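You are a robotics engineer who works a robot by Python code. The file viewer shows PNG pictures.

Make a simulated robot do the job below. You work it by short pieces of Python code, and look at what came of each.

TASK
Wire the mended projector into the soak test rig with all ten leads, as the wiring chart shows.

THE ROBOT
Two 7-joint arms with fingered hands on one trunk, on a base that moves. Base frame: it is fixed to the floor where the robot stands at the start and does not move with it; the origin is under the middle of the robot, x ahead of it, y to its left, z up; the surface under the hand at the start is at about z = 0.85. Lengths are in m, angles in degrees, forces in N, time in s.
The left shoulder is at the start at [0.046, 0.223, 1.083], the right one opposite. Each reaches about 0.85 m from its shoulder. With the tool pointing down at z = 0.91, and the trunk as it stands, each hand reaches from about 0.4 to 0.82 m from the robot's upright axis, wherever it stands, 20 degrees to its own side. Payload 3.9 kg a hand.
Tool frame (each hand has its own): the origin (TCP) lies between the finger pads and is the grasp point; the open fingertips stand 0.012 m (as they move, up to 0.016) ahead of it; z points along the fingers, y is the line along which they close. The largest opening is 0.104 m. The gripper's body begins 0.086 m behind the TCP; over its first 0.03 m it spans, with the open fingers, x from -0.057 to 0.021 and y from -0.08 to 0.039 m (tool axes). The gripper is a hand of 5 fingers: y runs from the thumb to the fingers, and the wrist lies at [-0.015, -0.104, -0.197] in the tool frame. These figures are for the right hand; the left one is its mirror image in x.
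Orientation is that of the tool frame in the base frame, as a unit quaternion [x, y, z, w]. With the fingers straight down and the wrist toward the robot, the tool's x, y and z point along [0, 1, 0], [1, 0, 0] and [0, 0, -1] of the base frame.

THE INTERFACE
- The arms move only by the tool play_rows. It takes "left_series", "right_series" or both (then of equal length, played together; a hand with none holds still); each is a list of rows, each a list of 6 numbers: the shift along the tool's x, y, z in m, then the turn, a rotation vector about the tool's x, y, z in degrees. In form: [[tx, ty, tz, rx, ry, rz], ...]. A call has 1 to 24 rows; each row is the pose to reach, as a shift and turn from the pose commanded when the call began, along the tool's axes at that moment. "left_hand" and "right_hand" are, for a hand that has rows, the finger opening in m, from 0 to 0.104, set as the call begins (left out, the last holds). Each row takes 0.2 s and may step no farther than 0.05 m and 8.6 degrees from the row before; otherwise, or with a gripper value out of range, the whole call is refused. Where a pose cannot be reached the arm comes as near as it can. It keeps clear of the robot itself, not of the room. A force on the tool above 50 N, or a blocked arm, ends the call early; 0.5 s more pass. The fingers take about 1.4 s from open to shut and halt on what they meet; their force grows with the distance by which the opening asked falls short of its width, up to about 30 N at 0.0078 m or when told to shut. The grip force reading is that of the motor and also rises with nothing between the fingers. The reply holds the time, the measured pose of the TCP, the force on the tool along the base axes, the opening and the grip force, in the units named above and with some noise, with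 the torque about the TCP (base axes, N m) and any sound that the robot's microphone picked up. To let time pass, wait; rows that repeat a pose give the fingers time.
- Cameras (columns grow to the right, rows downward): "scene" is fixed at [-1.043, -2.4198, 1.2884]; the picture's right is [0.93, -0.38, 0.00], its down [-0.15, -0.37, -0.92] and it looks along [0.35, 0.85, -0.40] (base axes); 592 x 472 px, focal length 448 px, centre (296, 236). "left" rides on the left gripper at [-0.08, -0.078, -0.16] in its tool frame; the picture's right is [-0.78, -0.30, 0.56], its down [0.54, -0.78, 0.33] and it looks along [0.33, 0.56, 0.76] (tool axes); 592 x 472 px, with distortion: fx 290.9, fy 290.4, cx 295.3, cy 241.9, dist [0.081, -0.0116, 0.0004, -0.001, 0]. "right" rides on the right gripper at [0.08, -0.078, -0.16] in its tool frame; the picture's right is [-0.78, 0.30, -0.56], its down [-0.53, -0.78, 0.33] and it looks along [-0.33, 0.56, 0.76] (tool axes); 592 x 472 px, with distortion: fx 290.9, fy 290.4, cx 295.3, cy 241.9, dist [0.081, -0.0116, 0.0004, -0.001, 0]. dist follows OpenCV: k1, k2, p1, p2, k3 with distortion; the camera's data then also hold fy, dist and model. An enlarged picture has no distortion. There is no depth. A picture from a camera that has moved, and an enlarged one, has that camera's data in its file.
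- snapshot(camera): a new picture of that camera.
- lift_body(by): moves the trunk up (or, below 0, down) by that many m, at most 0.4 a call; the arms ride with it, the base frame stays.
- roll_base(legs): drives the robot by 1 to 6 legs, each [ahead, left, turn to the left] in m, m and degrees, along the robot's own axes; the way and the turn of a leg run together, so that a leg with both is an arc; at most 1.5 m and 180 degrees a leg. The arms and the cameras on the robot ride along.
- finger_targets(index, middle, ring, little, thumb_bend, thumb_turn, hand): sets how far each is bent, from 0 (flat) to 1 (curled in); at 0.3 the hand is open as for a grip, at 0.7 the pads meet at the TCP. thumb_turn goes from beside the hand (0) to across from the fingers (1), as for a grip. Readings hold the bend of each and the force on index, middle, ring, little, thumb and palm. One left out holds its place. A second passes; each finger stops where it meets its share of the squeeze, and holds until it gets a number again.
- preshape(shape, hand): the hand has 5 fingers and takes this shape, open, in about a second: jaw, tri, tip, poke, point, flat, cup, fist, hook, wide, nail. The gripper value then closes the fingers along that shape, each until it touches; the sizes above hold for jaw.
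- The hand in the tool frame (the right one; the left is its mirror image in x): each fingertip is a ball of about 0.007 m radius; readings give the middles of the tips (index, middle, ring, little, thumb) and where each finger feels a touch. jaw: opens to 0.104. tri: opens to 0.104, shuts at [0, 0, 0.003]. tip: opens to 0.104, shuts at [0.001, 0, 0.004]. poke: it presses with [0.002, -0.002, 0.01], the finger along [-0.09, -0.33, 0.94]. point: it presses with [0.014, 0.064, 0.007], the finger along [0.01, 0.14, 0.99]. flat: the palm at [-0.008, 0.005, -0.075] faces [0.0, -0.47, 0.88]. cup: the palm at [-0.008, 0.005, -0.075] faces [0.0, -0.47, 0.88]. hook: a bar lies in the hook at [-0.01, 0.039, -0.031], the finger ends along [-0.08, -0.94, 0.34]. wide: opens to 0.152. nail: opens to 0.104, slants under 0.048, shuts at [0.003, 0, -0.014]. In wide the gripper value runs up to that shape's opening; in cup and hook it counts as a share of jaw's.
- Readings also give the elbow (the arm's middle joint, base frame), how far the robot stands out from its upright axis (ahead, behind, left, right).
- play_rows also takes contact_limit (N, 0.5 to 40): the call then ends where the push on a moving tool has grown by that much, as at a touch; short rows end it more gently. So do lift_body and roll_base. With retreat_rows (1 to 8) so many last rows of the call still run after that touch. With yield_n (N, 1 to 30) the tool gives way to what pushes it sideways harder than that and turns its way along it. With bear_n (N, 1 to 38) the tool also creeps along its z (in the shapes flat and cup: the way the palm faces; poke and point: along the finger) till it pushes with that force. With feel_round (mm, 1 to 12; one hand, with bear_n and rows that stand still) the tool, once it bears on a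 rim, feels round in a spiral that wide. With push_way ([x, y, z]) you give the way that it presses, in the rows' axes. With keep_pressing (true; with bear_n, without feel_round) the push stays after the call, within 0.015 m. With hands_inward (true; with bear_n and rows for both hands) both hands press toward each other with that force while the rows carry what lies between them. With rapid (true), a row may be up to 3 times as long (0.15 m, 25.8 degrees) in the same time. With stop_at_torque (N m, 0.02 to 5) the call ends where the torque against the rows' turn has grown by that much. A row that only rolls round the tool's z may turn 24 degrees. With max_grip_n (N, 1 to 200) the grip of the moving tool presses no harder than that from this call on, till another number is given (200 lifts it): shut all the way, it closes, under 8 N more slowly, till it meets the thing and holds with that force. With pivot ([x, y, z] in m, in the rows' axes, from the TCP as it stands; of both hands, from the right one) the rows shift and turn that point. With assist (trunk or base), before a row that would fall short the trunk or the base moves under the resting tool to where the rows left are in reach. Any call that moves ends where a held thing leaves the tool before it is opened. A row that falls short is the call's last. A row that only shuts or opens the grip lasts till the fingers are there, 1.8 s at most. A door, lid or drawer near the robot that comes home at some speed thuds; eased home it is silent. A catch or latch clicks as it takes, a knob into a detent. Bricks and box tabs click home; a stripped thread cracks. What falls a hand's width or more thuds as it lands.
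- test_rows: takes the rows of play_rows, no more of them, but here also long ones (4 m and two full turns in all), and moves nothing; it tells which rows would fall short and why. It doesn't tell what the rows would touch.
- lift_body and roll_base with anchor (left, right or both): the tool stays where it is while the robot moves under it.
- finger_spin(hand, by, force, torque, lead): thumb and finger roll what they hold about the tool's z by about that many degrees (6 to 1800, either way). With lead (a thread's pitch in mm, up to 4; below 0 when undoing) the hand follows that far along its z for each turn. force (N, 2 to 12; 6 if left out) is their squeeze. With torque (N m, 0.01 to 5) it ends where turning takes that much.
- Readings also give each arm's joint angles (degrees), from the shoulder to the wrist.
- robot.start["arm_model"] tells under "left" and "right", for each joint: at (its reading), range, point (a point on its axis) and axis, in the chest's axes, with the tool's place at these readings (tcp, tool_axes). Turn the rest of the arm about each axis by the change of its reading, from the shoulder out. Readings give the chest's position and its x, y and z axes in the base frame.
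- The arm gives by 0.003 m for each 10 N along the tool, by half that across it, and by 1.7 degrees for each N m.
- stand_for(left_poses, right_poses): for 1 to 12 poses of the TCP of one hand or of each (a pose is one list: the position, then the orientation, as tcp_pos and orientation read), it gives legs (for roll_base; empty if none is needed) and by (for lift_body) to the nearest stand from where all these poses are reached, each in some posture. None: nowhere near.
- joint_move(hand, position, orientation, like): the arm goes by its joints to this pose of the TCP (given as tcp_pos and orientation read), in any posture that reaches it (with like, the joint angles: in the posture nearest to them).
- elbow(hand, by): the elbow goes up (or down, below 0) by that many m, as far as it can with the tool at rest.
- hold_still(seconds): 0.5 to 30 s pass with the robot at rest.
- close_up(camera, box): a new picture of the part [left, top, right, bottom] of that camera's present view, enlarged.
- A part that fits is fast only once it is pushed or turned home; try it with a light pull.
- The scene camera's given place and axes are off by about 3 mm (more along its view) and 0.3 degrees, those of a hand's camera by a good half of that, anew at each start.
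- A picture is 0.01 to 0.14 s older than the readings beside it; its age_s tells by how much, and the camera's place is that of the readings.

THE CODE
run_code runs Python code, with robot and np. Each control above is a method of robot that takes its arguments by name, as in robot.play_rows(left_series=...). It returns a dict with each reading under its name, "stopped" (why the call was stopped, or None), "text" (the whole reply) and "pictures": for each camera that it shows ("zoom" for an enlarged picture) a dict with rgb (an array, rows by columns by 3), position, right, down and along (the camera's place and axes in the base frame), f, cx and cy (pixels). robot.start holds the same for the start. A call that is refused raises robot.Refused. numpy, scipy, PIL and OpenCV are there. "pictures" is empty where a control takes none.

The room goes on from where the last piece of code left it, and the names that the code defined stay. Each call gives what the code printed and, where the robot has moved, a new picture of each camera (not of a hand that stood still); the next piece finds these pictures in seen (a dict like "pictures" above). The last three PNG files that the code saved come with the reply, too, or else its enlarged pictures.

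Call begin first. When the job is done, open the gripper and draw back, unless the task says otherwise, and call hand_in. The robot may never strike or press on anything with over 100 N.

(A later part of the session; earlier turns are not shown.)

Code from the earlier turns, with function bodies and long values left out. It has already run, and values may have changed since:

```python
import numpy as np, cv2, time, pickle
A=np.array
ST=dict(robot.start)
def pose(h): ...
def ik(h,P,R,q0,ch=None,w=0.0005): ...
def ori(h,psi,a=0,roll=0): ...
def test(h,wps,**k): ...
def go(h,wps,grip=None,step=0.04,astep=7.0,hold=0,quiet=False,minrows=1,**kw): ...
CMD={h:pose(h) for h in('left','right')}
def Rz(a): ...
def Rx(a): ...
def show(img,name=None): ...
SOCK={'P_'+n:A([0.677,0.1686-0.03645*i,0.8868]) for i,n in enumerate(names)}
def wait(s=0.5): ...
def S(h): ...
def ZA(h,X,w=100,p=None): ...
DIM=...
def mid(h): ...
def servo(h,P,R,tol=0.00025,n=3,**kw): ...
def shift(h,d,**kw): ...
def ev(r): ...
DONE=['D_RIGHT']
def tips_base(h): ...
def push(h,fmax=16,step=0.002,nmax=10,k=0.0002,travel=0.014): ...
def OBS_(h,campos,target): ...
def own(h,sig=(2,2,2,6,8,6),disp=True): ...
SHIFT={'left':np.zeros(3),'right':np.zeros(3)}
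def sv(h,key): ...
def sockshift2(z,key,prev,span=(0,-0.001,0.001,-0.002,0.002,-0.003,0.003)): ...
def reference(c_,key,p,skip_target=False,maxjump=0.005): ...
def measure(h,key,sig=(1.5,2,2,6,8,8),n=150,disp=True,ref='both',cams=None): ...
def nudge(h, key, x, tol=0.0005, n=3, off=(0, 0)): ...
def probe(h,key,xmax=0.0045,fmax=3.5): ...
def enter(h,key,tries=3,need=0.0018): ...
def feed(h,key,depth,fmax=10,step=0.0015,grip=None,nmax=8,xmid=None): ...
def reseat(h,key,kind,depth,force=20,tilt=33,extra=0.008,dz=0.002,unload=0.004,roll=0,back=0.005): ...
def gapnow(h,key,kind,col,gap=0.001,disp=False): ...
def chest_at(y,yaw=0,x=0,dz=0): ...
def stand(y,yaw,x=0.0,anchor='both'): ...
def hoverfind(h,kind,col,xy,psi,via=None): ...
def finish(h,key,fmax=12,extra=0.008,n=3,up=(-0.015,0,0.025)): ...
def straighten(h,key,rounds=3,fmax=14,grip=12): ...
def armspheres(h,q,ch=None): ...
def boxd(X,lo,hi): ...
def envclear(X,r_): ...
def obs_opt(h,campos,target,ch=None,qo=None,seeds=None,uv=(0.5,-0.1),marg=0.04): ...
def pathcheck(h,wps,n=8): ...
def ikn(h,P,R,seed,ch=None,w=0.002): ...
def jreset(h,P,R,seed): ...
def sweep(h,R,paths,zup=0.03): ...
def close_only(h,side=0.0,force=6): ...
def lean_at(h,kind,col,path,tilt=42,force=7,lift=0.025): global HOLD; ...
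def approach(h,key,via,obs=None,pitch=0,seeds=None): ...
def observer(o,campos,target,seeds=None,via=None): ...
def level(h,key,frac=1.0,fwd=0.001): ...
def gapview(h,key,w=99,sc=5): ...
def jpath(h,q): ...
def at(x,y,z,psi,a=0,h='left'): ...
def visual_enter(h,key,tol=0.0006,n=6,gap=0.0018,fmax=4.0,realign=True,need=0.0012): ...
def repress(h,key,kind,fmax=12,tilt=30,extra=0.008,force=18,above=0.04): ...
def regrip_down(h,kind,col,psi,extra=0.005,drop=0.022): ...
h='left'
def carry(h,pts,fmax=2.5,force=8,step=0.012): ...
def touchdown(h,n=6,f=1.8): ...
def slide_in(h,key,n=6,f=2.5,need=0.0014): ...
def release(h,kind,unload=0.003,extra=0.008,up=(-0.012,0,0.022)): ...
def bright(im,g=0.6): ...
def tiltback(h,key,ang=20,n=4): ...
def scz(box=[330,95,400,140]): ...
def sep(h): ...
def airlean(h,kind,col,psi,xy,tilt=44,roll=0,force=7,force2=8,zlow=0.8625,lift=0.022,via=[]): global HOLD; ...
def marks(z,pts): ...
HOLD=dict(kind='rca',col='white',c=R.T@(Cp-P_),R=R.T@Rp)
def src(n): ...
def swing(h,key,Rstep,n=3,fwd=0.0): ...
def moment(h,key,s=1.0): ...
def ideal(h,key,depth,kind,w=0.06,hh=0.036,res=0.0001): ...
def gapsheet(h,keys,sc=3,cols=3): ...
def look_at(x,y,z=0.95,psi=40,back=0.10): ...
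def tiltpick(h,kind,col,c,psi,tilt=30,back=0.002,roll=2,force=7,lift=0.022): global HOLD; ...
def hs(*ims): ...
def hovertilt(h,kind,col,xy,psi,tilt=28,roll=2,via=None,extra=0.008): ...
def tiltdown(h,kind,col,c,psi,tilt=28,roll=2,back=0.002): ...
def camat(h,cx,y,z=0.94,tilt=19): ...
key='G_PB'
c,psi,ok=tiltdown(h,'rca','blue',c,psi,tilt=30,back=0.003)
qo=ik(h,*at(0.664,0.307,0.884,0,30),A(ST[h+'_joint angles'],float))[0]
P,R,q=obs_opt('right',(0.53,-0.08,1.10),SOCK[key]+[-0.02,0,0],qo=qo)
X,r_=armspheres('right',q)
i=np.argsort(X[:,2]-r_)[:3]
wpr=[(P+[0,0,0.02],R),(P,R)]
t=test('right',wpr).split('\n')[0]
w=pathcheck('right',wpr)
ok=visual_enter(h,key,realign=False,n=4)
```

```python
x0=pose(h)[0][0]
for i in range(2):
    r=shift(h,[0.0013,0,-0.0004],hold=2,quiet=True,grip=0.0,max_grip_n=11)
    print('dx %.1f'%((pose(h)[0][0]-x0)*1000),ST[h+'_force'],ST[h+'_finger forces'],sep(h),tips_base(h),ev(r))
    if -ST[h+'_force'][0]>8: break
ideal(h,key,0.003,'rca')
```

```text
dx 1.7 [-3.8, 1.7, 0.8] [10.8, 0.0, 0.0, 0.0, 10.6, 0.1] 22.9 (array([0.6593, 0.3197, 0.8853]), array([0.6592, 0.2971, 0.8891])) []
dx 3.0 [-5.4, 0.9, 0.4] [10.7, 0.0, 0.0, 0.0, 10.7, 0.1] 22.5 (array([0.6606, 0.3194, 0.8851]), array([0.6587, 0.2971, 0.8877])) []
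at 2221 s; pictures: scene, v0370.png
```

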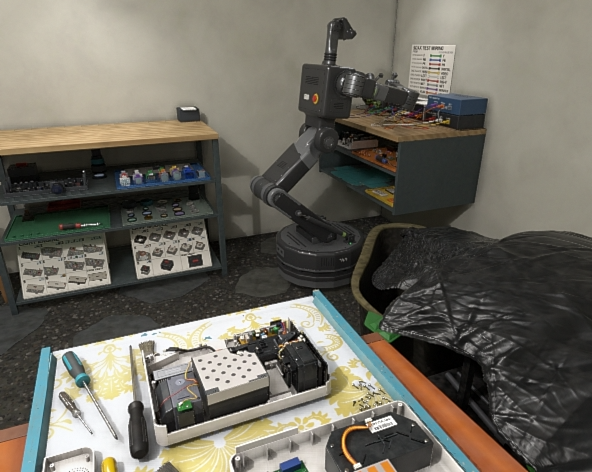

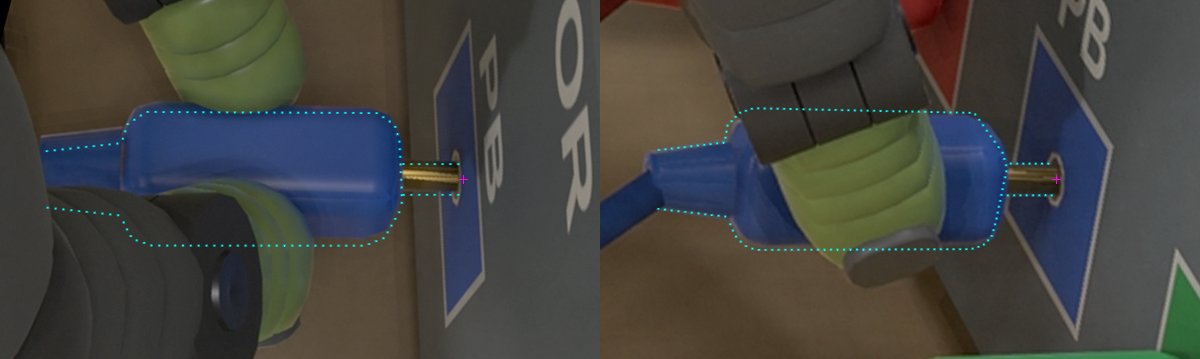

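```python
x0=pose(h)[0][0]
for i in range(4):
    r=shift(h,[0.0014,-0.0002,-0.0001],hold=2,quiet=True,grip=0.0,max_grip_n=12)
    print('dx %.1f'%((pose(h)[0][0]-x0)*1000),ST[h+'_force'],ST[h+'_finger forces'],sep(h),tips_base(h),ev(r))
    if -ST[h+'_force'][0]>9.5: break
ideal(h,key,0.006,'rca')
```

```text
dx 1.2 [-6.9, -0.6, 0.8] [11.9, 0.1, 0.0, 0.1, 12.4, 0.1] 21.0 (array([0.6609, 0.3193, 0.8863]), array([0.6599, 0.2984, 0.8885])) []
dx 0.8 [-9.1, 0.7, 0.8] [12.1, 0.0, 0.1, 0.0, 12.4, 0.0] 21.0 (array([0.6604, 0.3193, 0.8861]), array([0.6596, 0.2984, 0.8883])) []
dx 2.4 [-9.6, 0.4, 2.1] [12.3, 0.0, 0.0, 0.1, 12.5, 0.0] 21.0 (array([0.6621, 0.318 , 0.8866]), array([0.6611, 0.2971, 0.8888])) []
at 2223 s; pictures: scene, v0371.png
```

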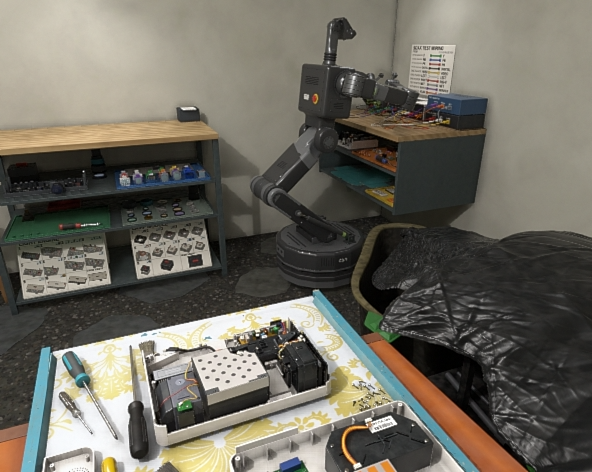

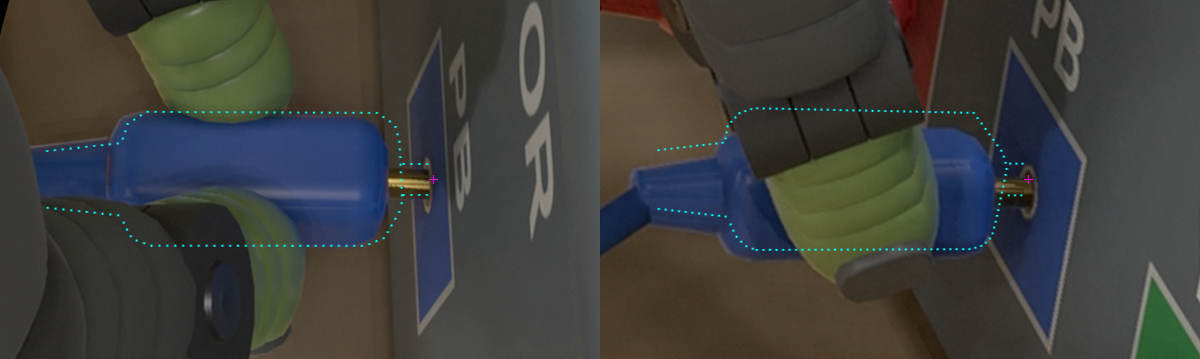

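```python
shift(h,[0.001,0,0],hold=2,quiet=True); print(ST[h+'_force'])
reseat(h,key,'rca',0.0053,force=16,tilt=33,unload=0.005,back=0.004,dz=0.0005,extra=0.007)
print(sep(h),tips_base(h))
if sep(h)>19.5:
    push(h,fmax=13,step=0.0015,nmax=12,k=0.00012)
print(sep(h)); ideal(h,key,0.0098,'rca')
```

```text
[-10.3, 0.8, 1.8]
regrip err [ 0.1 -0.4 -0.1] F [-0.2, 0.5, -0.9]
  F [-1.6, 2.9, -0.5] ff [15.4, 0.1, 0.1, 0.1, 13.3, 0.0] gap 0.0089
20.8 (array([0.6625, 0.318 , 0.8836]), array([0.6589, 0.2975, 0.8832]))
dx 0.8 mid [0.6615 0.3084 0.8831] F [-4.6 -0.2 -0.5] ff 14.5 [] 
dx 1.9 mid [0.6623 0.3097 0.8818] F [-9.4 -0.9  0.4] ff 13.8 [] 
dx 2.0 mid [0.6624 0.3096 0.882 ] F [-10.6   1.1   0.6] ff 14.1 [] 
dx 2.5 mid [0.6628 0.3095 0.8833] F [-13.1  -1.6   0.1] ff 13.8 [] 
21.1
at 2234 s; pictures: scene, left, v0372.png
```

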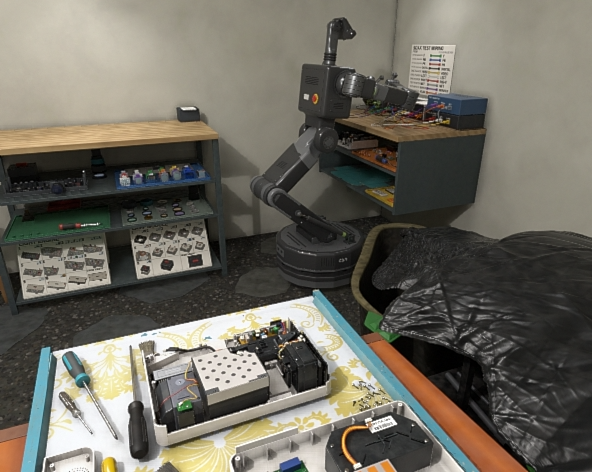

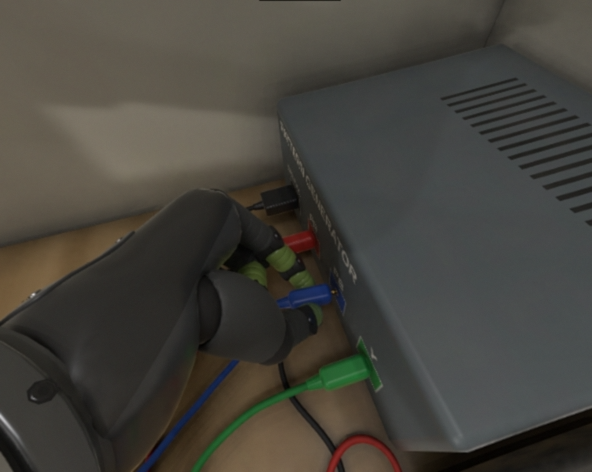

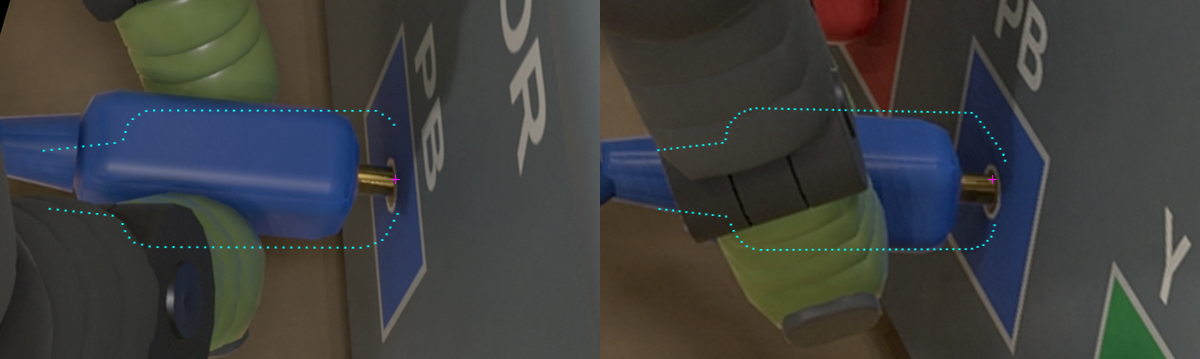

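```python
shift(h,[-0.0015,0,0],hold=2,quiet=True); print(ST[h+'_force'])
swing(h,key,Rz(2.2),3)
ideal(h,key,0.007,'rca')
```

```text
[-13.6, -0.2, 0.1]
  swing [-6.9, -1.7, -0.6] 13.5 21.4 (array([0.6659, 0.3168, 0.8845]), array([0.6653, 0.2954, 0.8842]))
  swing [-7.4, -2.1, -0.4] 13.4 21.4 (array([0.6655, 0.3166, 0.8846]), array([0.6658, 0.2952, 0.8841]))
  swing [-6.0, -1.2, 0.0] 14.2 21.4 (array([0.665 , 0.317 , 0.8827]), array([0.6656, 0.2957, 0.8831]))
at 2237 s; pictures: scene, left, v0373.png
```

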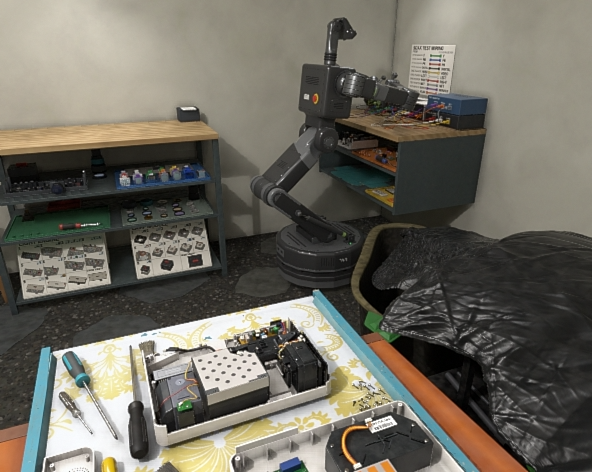

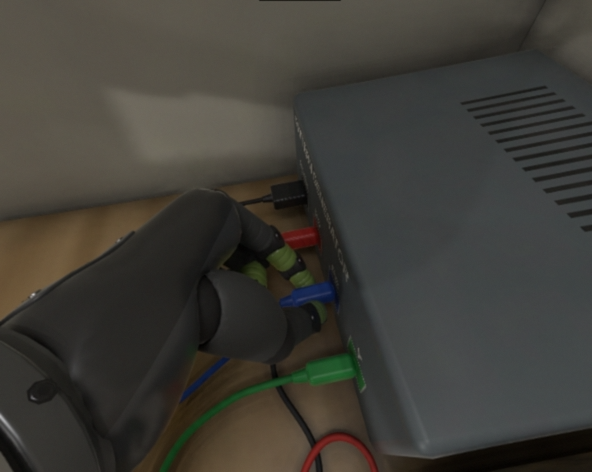

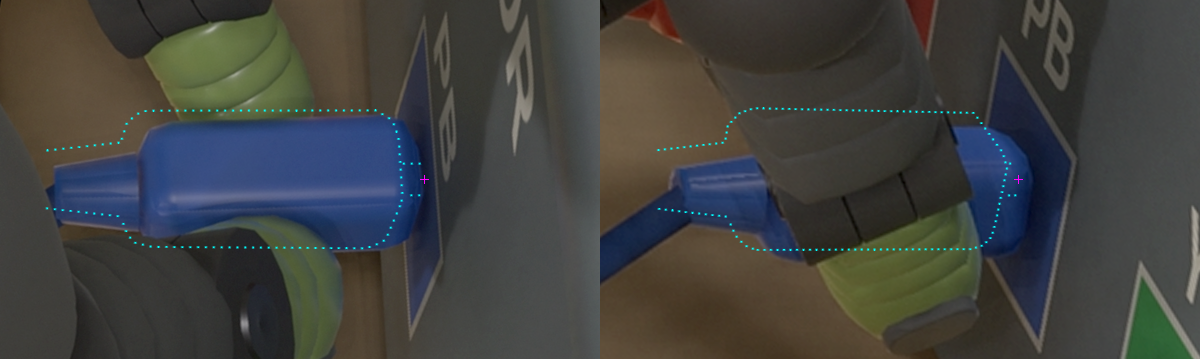

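```python
for i in range(3):
    shift(h,[0.0013,0.0001,0],hold=2,quiet=True); print(ST[h+'_force'],tips_base(h))
    if -ST[h+'_force'][0]>11.5: break
release(h,'rca',unload=0.006,extra=0.008,up=(-0.012,0,0.025))
go(h,[(CMD[h][0]*[1,1,0]+[0,0,0.935],CMD[h][1])],step=0.01,quiet=True)
camat(h,0.678,0.325,tilt=18); print(ST[h+'_elbow'])
gapsheet(h,['G_Y','G_PB','G_PR','G_DIGITAL'],cols=2)
```

```text
[-7.9, -1.0, -0.5] (array([0.6653, 0.317 , 0.8827]), array([0.666 , 0.2957, 0.8831]))
[-9.6, -1.0, -0.4] (array([0.6658, 0.3162, 0.8823]), array([0.6665, 0.2949, 0.8827]))
[-10.9, -1.3, -0.6] (array([0.667 , 0.3186, 0.8833]), array([0.6676, 0.2973, 0.8837]))
F before opening [-3.7, 0.1, -0.3]
servo err mm [ 0.84  1.8  -0.9 ] F [0.7, 0.3, 0.0]
[0.6514 0.325  0.94  ]
[0.2741, 0.206, 1.1482]
cam [0.6799 0.2511 1.1127]
at 2247 s; pictures: scene, left, v0374.png
```

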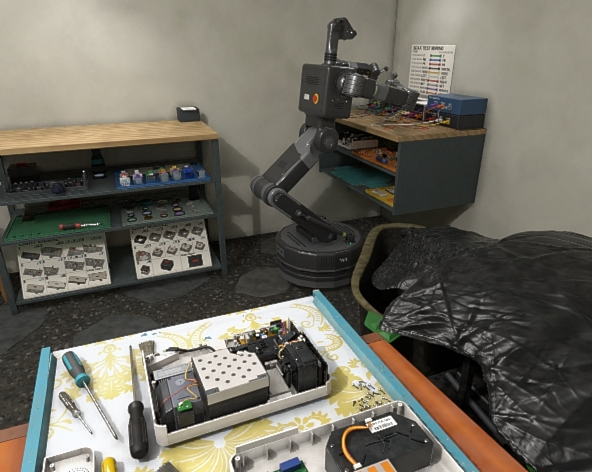

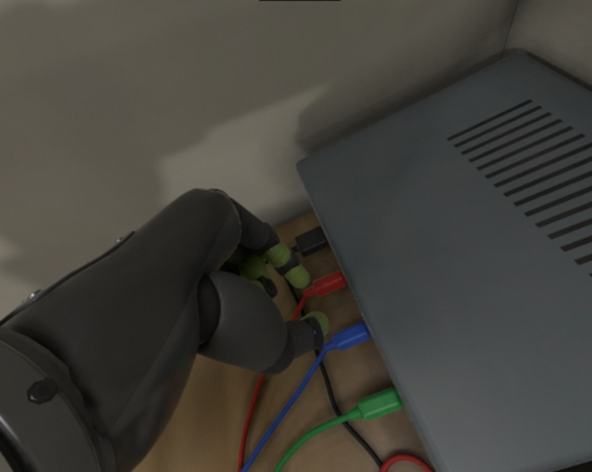

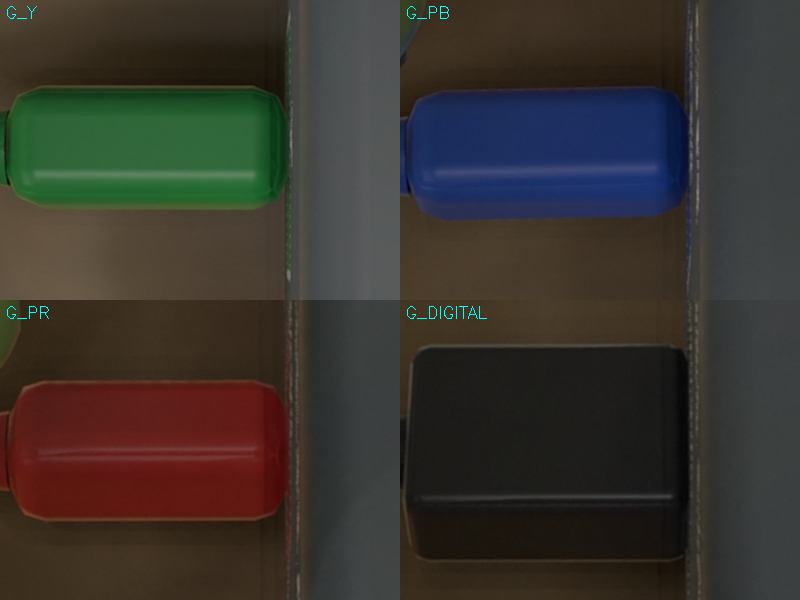

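```python
DONE.append('G_PB')
P,R,q=obs_opt('right',(0.46,-0.52,1.14),(0.6,0.0,0.88)); wpr=[(CMD['right'][0]+[0,0,0.05],CMD['right'][1]),(P,R)]; w=pathcheck('right',wpr); t=test('right',wpr).split('\n')[0]; print(t[:80])
assert 'every' in t and w[0]>0.01
go('right',wpr,step=0.03,astep=6)
shift(h,[-0.012,0,0.015],quiet=True); go(h,[(A([0.638,0.15,0.955]),ori(h,0,18))],step=0.03,quiet=True)
camat(h,0.678,0.135,z=0.945,tilt=18)
gapsheet(h,['P_Y','P_PB','P_PR','P_DIGITAL'],cols=2)
shift(h,[-0.008,0,0],quiet=True); go(h,[(A([0.642,-0.03,0.95]),ori(h,0,18))],step=0.03,quiet=True)
camat(h,0.678,-0.045,z=0.945,tilt=18)
gapsheet(h,['P_DIGITAL','P_NET','P_VIDEO','P_LEFT','P_RIGHT','P_SERVICE'],cols=3)
```

```text
q [ 80.  80. -73. 123. -83.  38. -75.] cam [ 0.4601 -0.5198  1.14  ] img [0.48 0.14] clear 0.063 other 0.448 tcp [ 0.4742 -0.3929  0.9924]
path: env 0.033 other 0.131 ikerr 0.0 end q [ 75.  80. -68. 123. -84.  39. -74.]
every row is in reach
right P=[ 0.4735 -0.3933  0.9922] F=[-0.3, 1.0, -0.4] gap=0.0219 gf=0.0 q=[72.9, 79.8, -65.2, 123.8, -84.3, 39.5, -73.7]
servo err mm [ 0.84 -0.2  -1.5 ] F [-0.2, -0.3, 0.4]
[0.6514 0.135  0.945 ]
cam [0.679  0.0589 1.1166]
servo err mm [-0.66 -1.3   0.6 ] F [0.4, -0.7, 0.0]
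[ 0.6514 -0.045   0.945 ]
cam [ 0.6783 -0.1213  1.1195]
at 2261 s; pictures: scene, right, left, v0375.png, v0376.png
```

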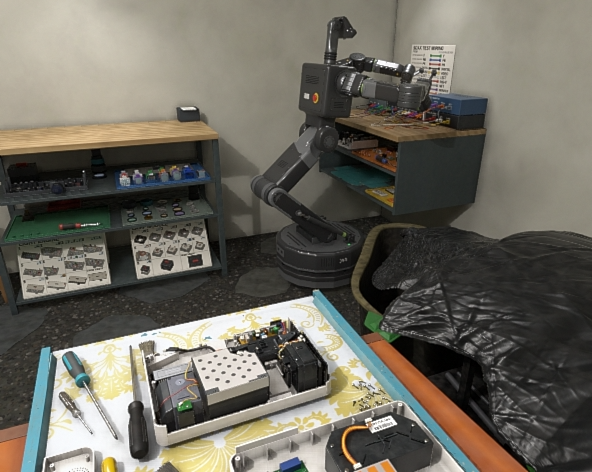

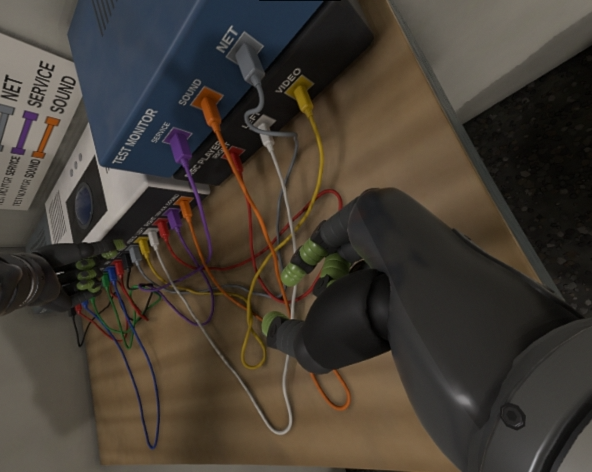

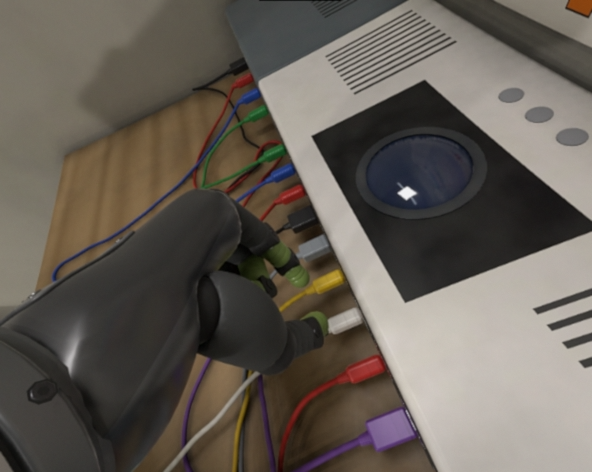

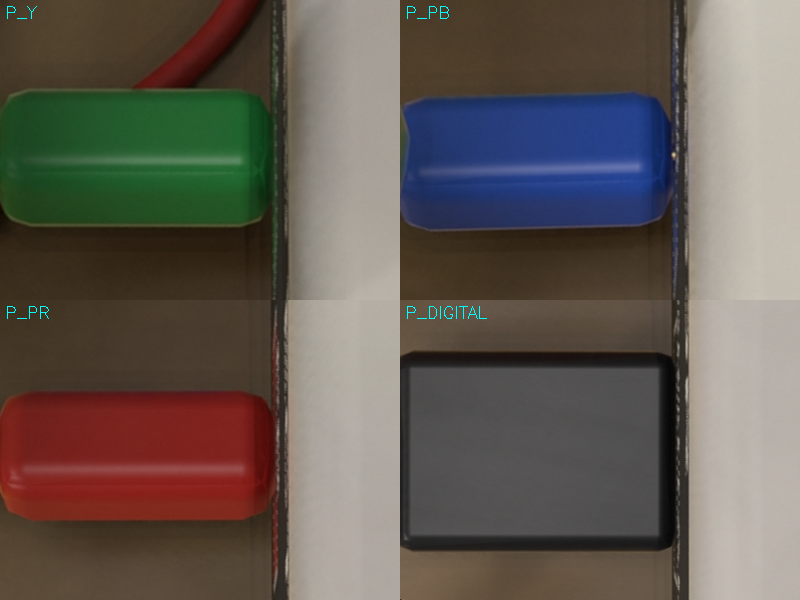

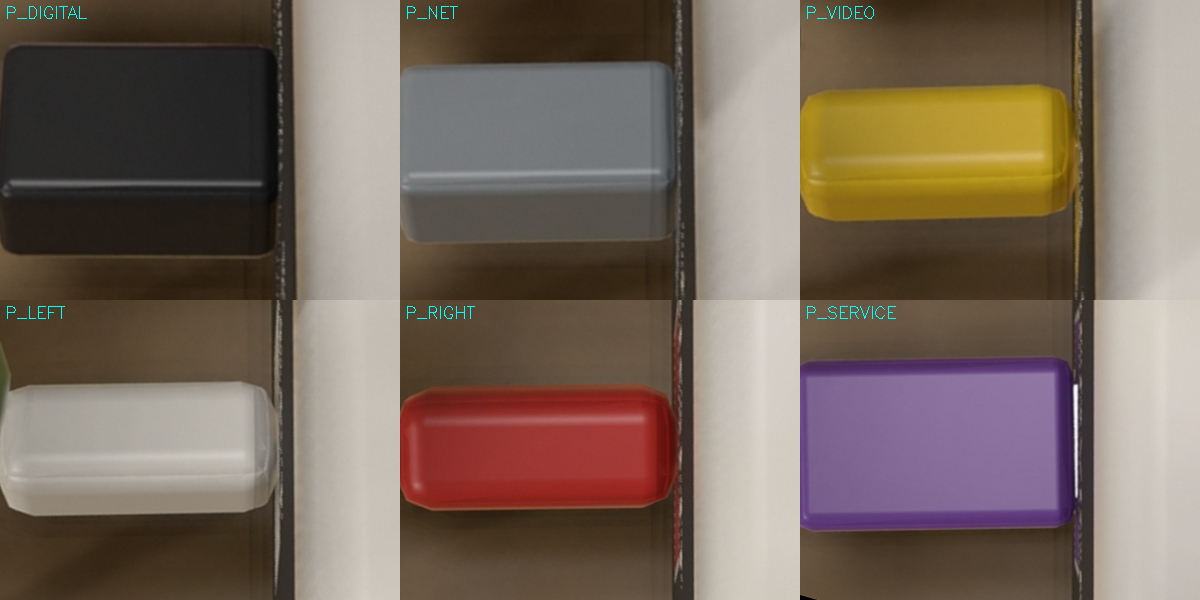

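```python
def refresh(h,key):
    p=S(h); reference(h,key,p,skip_target=True,maxjump=0.006); print('shift',(SHIFT[h]*1000).round(1))
def bootpress(h,key,kind,fmax=10,tilt=28,grip=7):
    s=SOCK[key]; D=DIM[kind]; R=ori(h,0,tilt)
    X=s+[-D['L']-0.0085,0,0.0005]
    wp=[(X+[0,0,0.05]-R@mid(h),R),(X+[0,0,0.022]-R@mid(h),R)]
    t=test(h,wp).split('\n')[0]; assert 'every' in t,t
    go(h,wp,quiet=True,hold=2,astep=4,step=0.02,grip=0.014); wait(); refresh(h,key)
    X=X-SHIFT[h]*[1,1,0]; servo(h,X+[0,0,0.018]-R@mid(h),R,tol=0.0007,n=2)
    r=shift(h,[0,0,-0.018],step=0.003,contact_limit=2.5,quiet=True); print('down',bool(r['stopped']),tips_base(h),ST[h+'_force'])
    if r['stopped']: return False
    shift(h,[0,0,0],grip=0.0,max_grip_n=grip,hold=4,quiet=True); print('closed',sep(h),ST[h+'_finger forces'],ST[h+'_force']); wait()
    show(ZA(h,s+[-0.025,0,0],120)['rgb']); return True
stand(-0.235,-12)
key='P_SERVICE'; ok=bootpress(h,key,'usb')
```

```text
base None [-0.0047, -0.2353, -11.9] [0.614, 0.405, 0.469, 0.547]
elbows [0.3828, 0.0819, 1.1881] [0.1391, -0.7515, 1.042]
left keeps old shift
shift [ 0.6 -0.2  0.1]
servo err mm [-0.39  0.02 -0.42] F [-0.4, 0.5, 0.2]
down False (array([ 0.6477, -0.1096,  0.8828]), array([ 0.6478, -0.1381,  0.8841])) [-0.4, -0.2, 0.3]
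closed 13.3 [1.3, 0.0, 0.0, 0.1, 0.6, 0.0] [-2.3, -0.9, 0.3]
at 2272 s; pictures: scene, left, v0377.png
```

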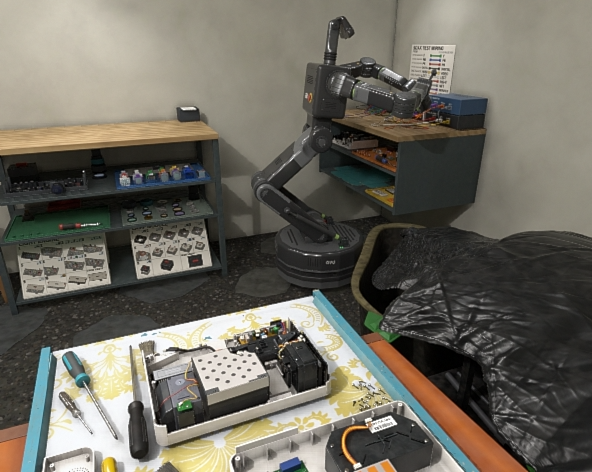

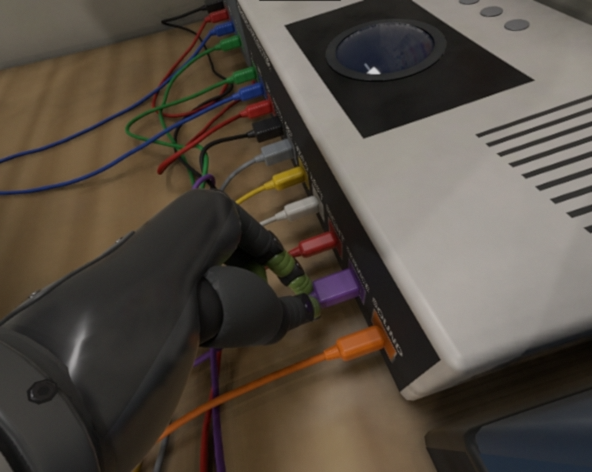

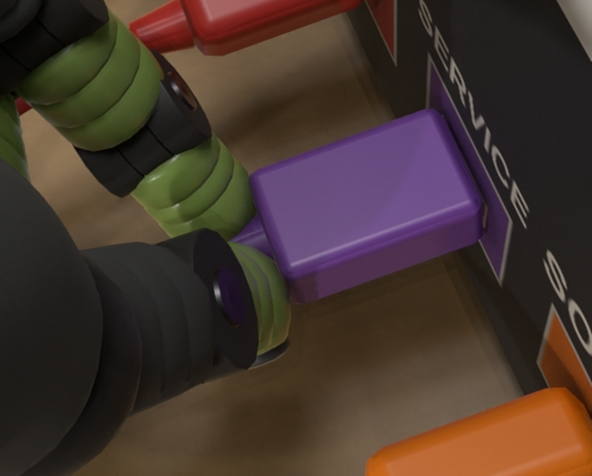

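```python
def rearpush(h,fmax=10,n=7):
    x0=pose(h)[0][0]; k=0
    for i in range(n):
        r=shift(h,[0.0013,0,0],hold=2,quiet=True); k+=1
        print('dx %.1f'%((pose(h)[0][0]-x0)*1000),ST[h+'_force'],ST[h+'_finger forces'],sep(h),ev(r))
        if -ST[h+'_force'][0]>fmax: break
    wait(0.5)
    shift(h,[-0.0013*k,0,0],hold=1,quiet=True); print(ST[h+'_force'])
    shift(h,[0,0,0],grip=0.012,hold=3,quiet=True); shift(h,[-0.004,0,0.03],step=0.008,hold=1,quiet=True); print(ST[h+'_force'])
rearpush(h,fmax=9.5)
go(h,[(A([0.642,-0.10,0.945]),ori(h,0,20))],step=0.02,quiet=True)
camat(h,0.678,-0.075,z=0.945,tilt=18)
gapsheet(h,['P_LEFT','P_RIGHT','P_SERVICE','P_SOUND'],cols=2)
```

```text
dx 0.3 [-5.2, -0.6, 0.2] [2.0, 0.0, 0.0, 0.0, 0.6, 0.1] 13.3 []
dx 0.9 [-6.1, -1.1, 0.2] [2.6, 0.1, 0.1, 0.1, 0.7, 0.0] 13.3 []
dx 1.2 [-9.7, -0.1, -0.3] [3.9, 0.1, 0.1, 0.0, 0.9, 0.0] 13.3 []
[-3.0, -0.3, -0.2]
[0.3, 0.2, -0.2]
servo err mm [ 1.14 -0.5  -0.5 ] F [-0.5, 0.3, -0.7]
[ 0.6514 -0.075   0.945 ]
cam [ 0.6775 -0.1505  1.1198]
at 2281 s; pictures: scene, left, v0378.png
```

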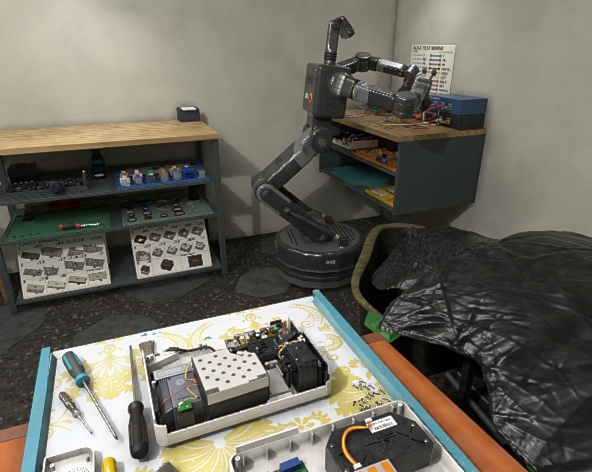

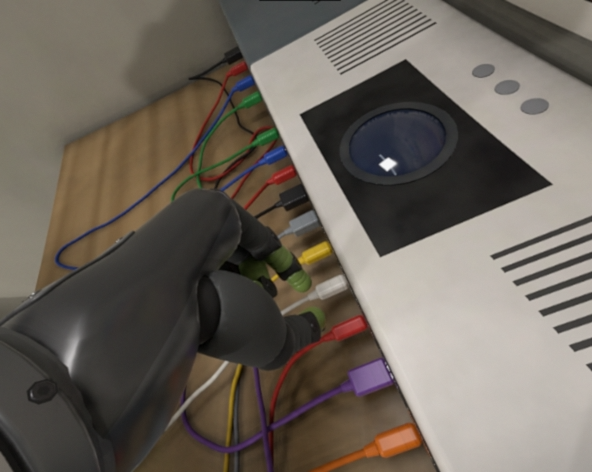

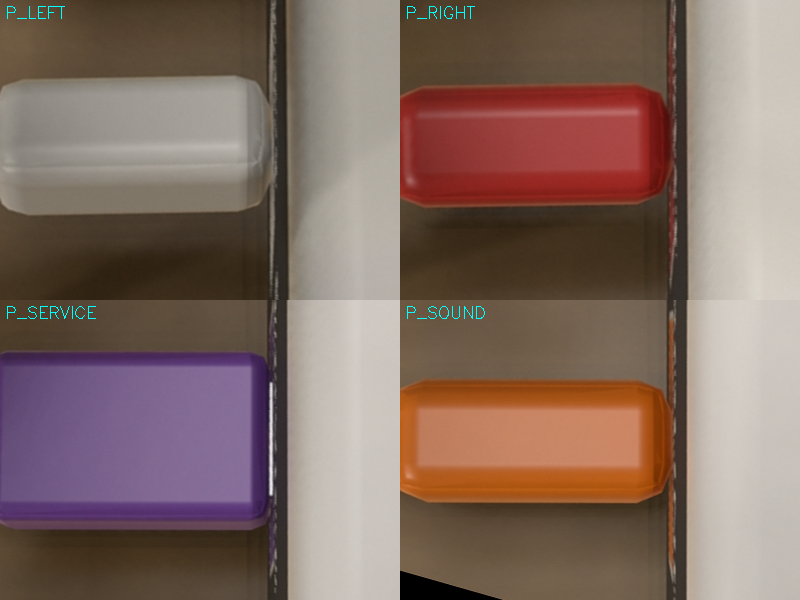

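```python
a=gapview(h,'P_SERVICE',sc=4)
shift(h,[-0.008,0,0],quiet=True)
ok=bootpress(h,'P_SERVICE','usb')
if ok:
    rearpush(h,fmax=13.2,n=9)
    go(h,[(A([0.642,-0.10,0.945]),ori(h,0,20))],step=0.02,quiet=True)
    camat(h,0.678,-0.075,z=0.945,tilt=18)
    b=gapview(h,'P_SERVICE',sc=4); show(hs(a,b))
```

```text
P_SERVICE cam [ 0.6775 -0.1505  1.1198] px/mm in crop 29.8
left keeps old shift
shift [ 0.6 -0.2  0.1]
servo err mm [ 0.61 -0.08 -0.67] F [0.1, 0.2, 0.4]
down False (array([ 0.6499, -0.1102,  0.8828]), array([ 0.6477, -0.1399,  0.8842])) [1.1, 0.3, 0.3]
closed 12.6 [1.0, 0.1, 0.0, 0.1, 1.0, 0.1] [-2.0, -1.7, 0.7]
dx 0.0 [-2.2, -1.4, 0.4] [1.1, 0.0, 0.1, 0.0, 0.9, 0.1] 12.6 []
dx 0.5 [-5.2, -2.2, 0.5] [1.9, 0.0, 0.1, 0.0, 1.7, 0.0] 12.6 []
dx 1.4 [-7.8, -1.1, 0.3] [2.9, 0.1, 0.0, 0.0, 2.5, 0.0] 12.6 []
dx 1.5 [-10.2, -0.4, -0.8] [3.2, 0.0, 0.1, 0.1, 2.4, 0.0] 13.0 []
dx 2.7 [-12.3, -1.1, 0.7] [4.2, 0.0, 0.0, 0.0, 2.9, 0.0] 13.0 []
dx 2.9 [-14.2, -0.3, 1.3] [5.6, 0.0, 0.0, 0.1, 2.9, 0.1] 13.0 []
[-1.7, -2.0, 1.4]
[-0.6, 0.5, -0.1]
servo err mm [-1.26 -1.4   1.9 ] F [0.1, -0.2, 0.0]
[ 0.6514 -0.075   0.945 ]
P_SERVICE cam [ 0.6762 -0.1506  1.12  ] px/mm in crop 29.8
at 2300 s; pictures: scene, v0379.png, v0380.png
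```

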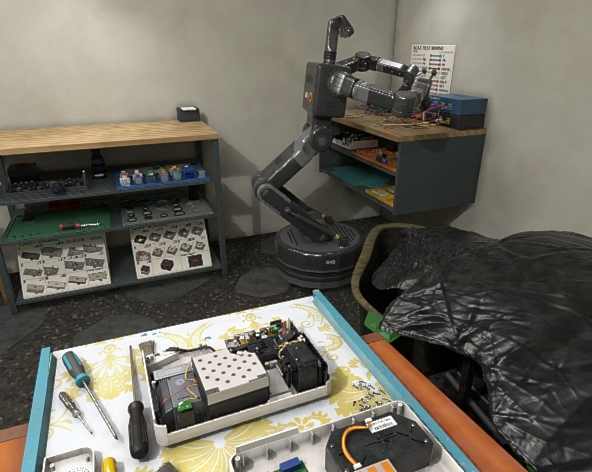

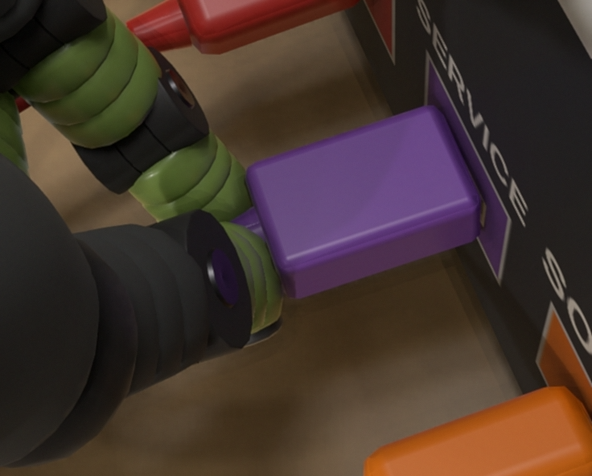

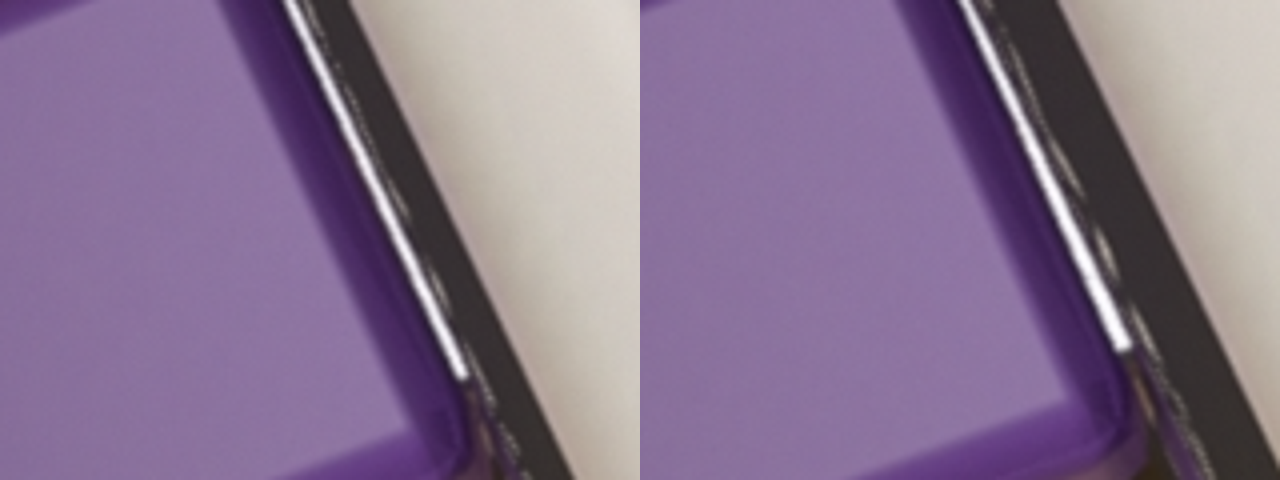

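```python
key='P_SERVICE'; s=SOCK[key]; D=DIM['usb']; R=ori(h,0,30)
X=s+[-0.0005-D['L']/2-0.004,0,0.001]
shift(h,[-0.008,0,0],quiet=True)
go(h,[(X+[0,0,0.05]-R@mid(h),R),(X+[0,0,0.024]-R@mid(h),R)],quiet=True,hold=3,astep=4,step=0.02,grip=D['W']+0.005); wait()
p=S(h); reference(h,key,p,skip_target=True,maxjump=0.006); print(SHIFT[h])
X=X-SHIFT[h]*[1,1,0]; servo(h,X+[0,0,0.02]-R@mid(h),R,tol=0.0006,n=2)
r=shift(h,[0,0,-0.02],step=0.003,contact_limit=2.5,quiet=True); print('down',bool(r['stopped']),tips_base(h),ST[h+'_force'],ST[h+'_finger forces']); wait()
show(ZA(h,s+[-0.02,0,0],120)['rgb'])
```

```text
left keeps old shift
[ 0.0006 -0.0002  0.0001]
servo err mm [-0.32  0.02 -0.21] F [0.0, 0.3, 0.2]
down False (array([ 0.6668, -0.1078,  0.8829]), array([ 0.6661, -0.1436,  0.8837])) [-0.4, 1.7, 1.1] [0.1, 0.0, 0.1, 0.0, 1.6, 0.0]
at 2307 s; pictures: scene, left, v0381.png
```

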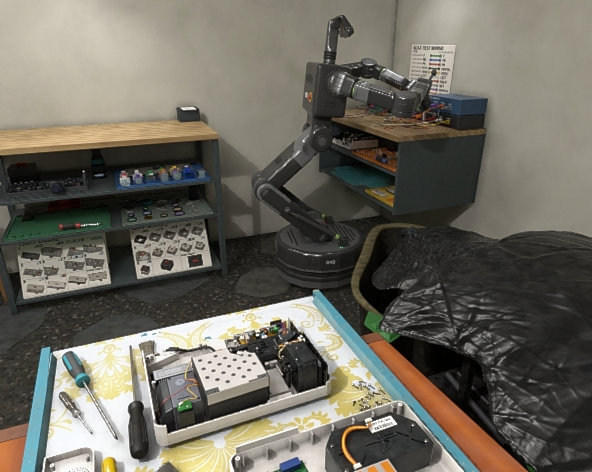

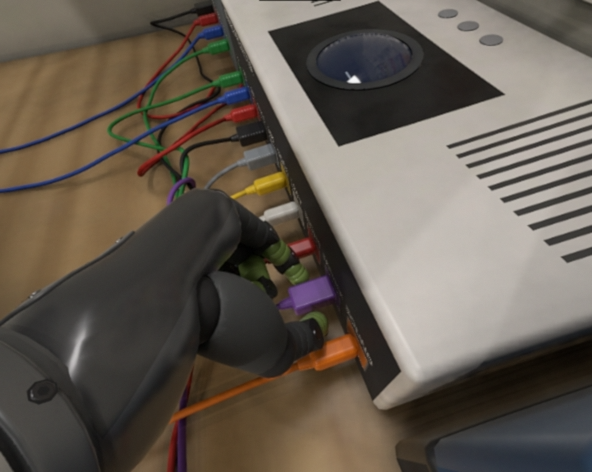

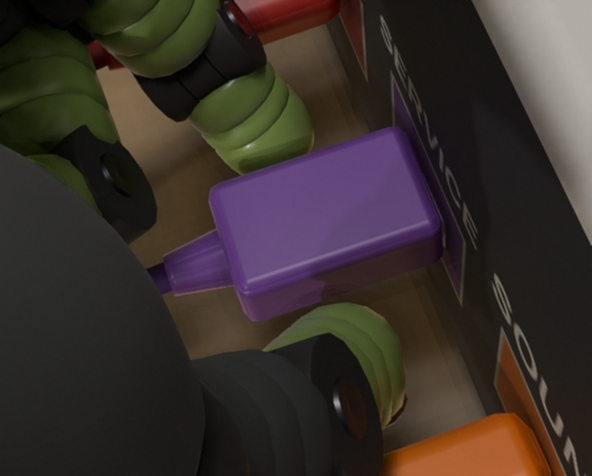

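```python
shift(h,[0,0.0007,0],grip=0.0,max_grip_n=14,hold=3,quiet=True); print(ST[h+'_force'],ST[h+'_finger forces'],sep(h),tips_base(h))
for i in range(7):
    F=A(ST[h+'_force']); d=A([0.0013,0,0.0001]); d[1]=np.clip(0.00015*F[1],-0.0005,0.0005) if abs(F[1])>1.2 else 0
    shift(h,d,hold=2,quiet=True); print(ST[h+'_force'],sep(h),tips_base(h))
    if -ST[h+'_force'][0]>11.5: break
print(moment(h,key,0.5))
ideal(h,key,0.0091,'usb')
```

```text
[-0.7, 1.3, -1.4] [13.9, 0.0, 0.0, 0.0, 12.1, 0.0] 26.4 (array([ 0.6677, -0.1121,  0.8821]), array([ 0.6645, -0.1383,  0.8822]))
[-3.9, 1.9, -0.1] 26.4 (array([ 0.6678, -0.1122,  0.882 ]), array([ 0.6646, -0.1384,  0.8821]))
[-5.4, 0.3, -1.0] 26.4 (array([ 0.6676, -0.1114,  0.8832]), array([ 0.6645, -0.1376,  0.8833]))
[-9.0, 1.4, 1.2] 26.4 (array([ 0.6681, -0.1117,  0.8826]), array([ 0.6651, -0.1379,  0.8828]))
[-11.5, 1.3, -0.6] 26.4 (array([ 0.6682, -0.1107,  0.8825]), array([ 0.6652, -0.1369,  0.8827]))
[-13.2, 1.0, -0.7] 26.4 (array([ 0.67  , -0.1119,  0.8827]), array([ 0.6665, -0.1381,  0.8825]))
(array([-13.19,   0.89,   0.32]), array([0.008 , 0.0223, 0.0327]))
at 2313 s; pictures: scene, left, v0382.png
```

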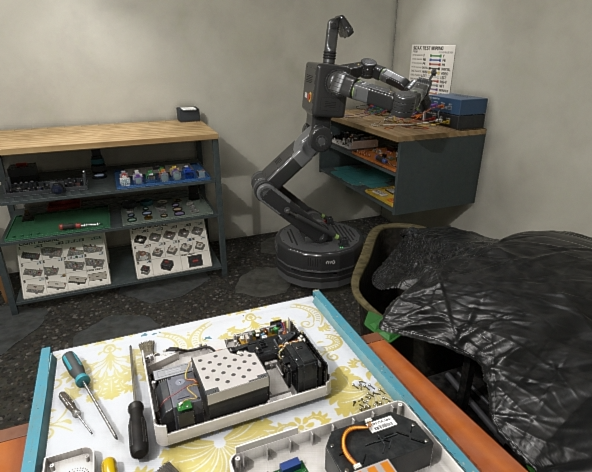

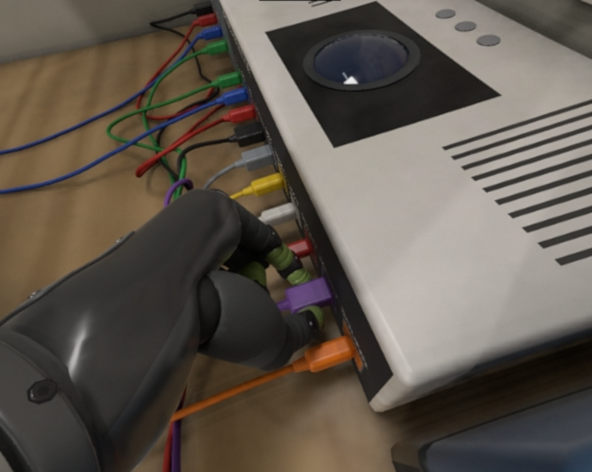

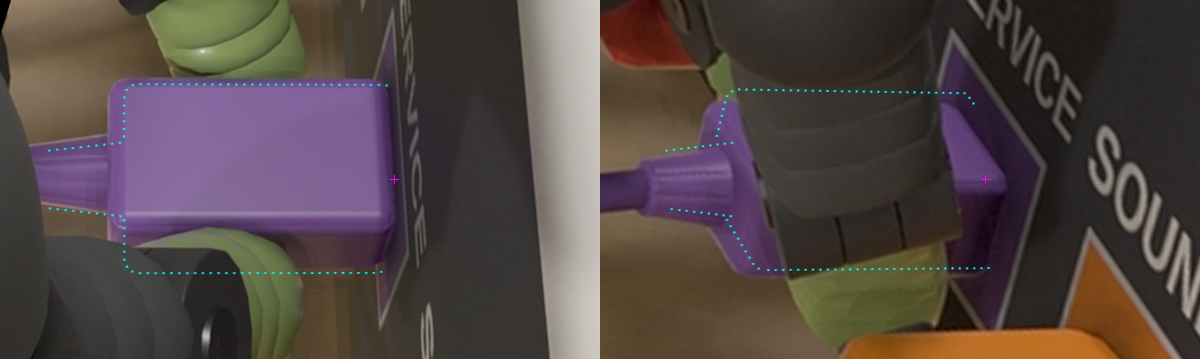

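```python
release(h,'usb',unload=0.0045,extra=0.003,up=None)
shift(h,[0,0,0.03],step=0.006,hold=1,quiet=True); print(ST[h+'_force'])
go(h,[(A([0.645,-0.11,0.945]),ori(h,0,21))],step=0.02,quiet=True)
camat(h,0.678,-0.075,z=0.945,tilt=18)
gapsheet(h,['P_LEFT','P_RIGHT','P_SERVICE','P_SOUND'],cols=2); show(gapview(h,'P_SERVICE',sc=4))
```

```text
F before opening [-8.3, 1.0, 0.2]
[0.1, -0.4, -0.2]
servo err mm [-1.86  1.1   0.9 ] F [-0.4, 1.2, -1.2]
[ 0.6514 -0.075   0.945 ]
cam [ 0.6769 -0.1482  1.1184]
P_SERVICE cam [ 0.6769 -0.1482  1.1184] px/mm in crop 30.1
at 2321 s; pictures: scene, left, v0383.png, v0384.png
```

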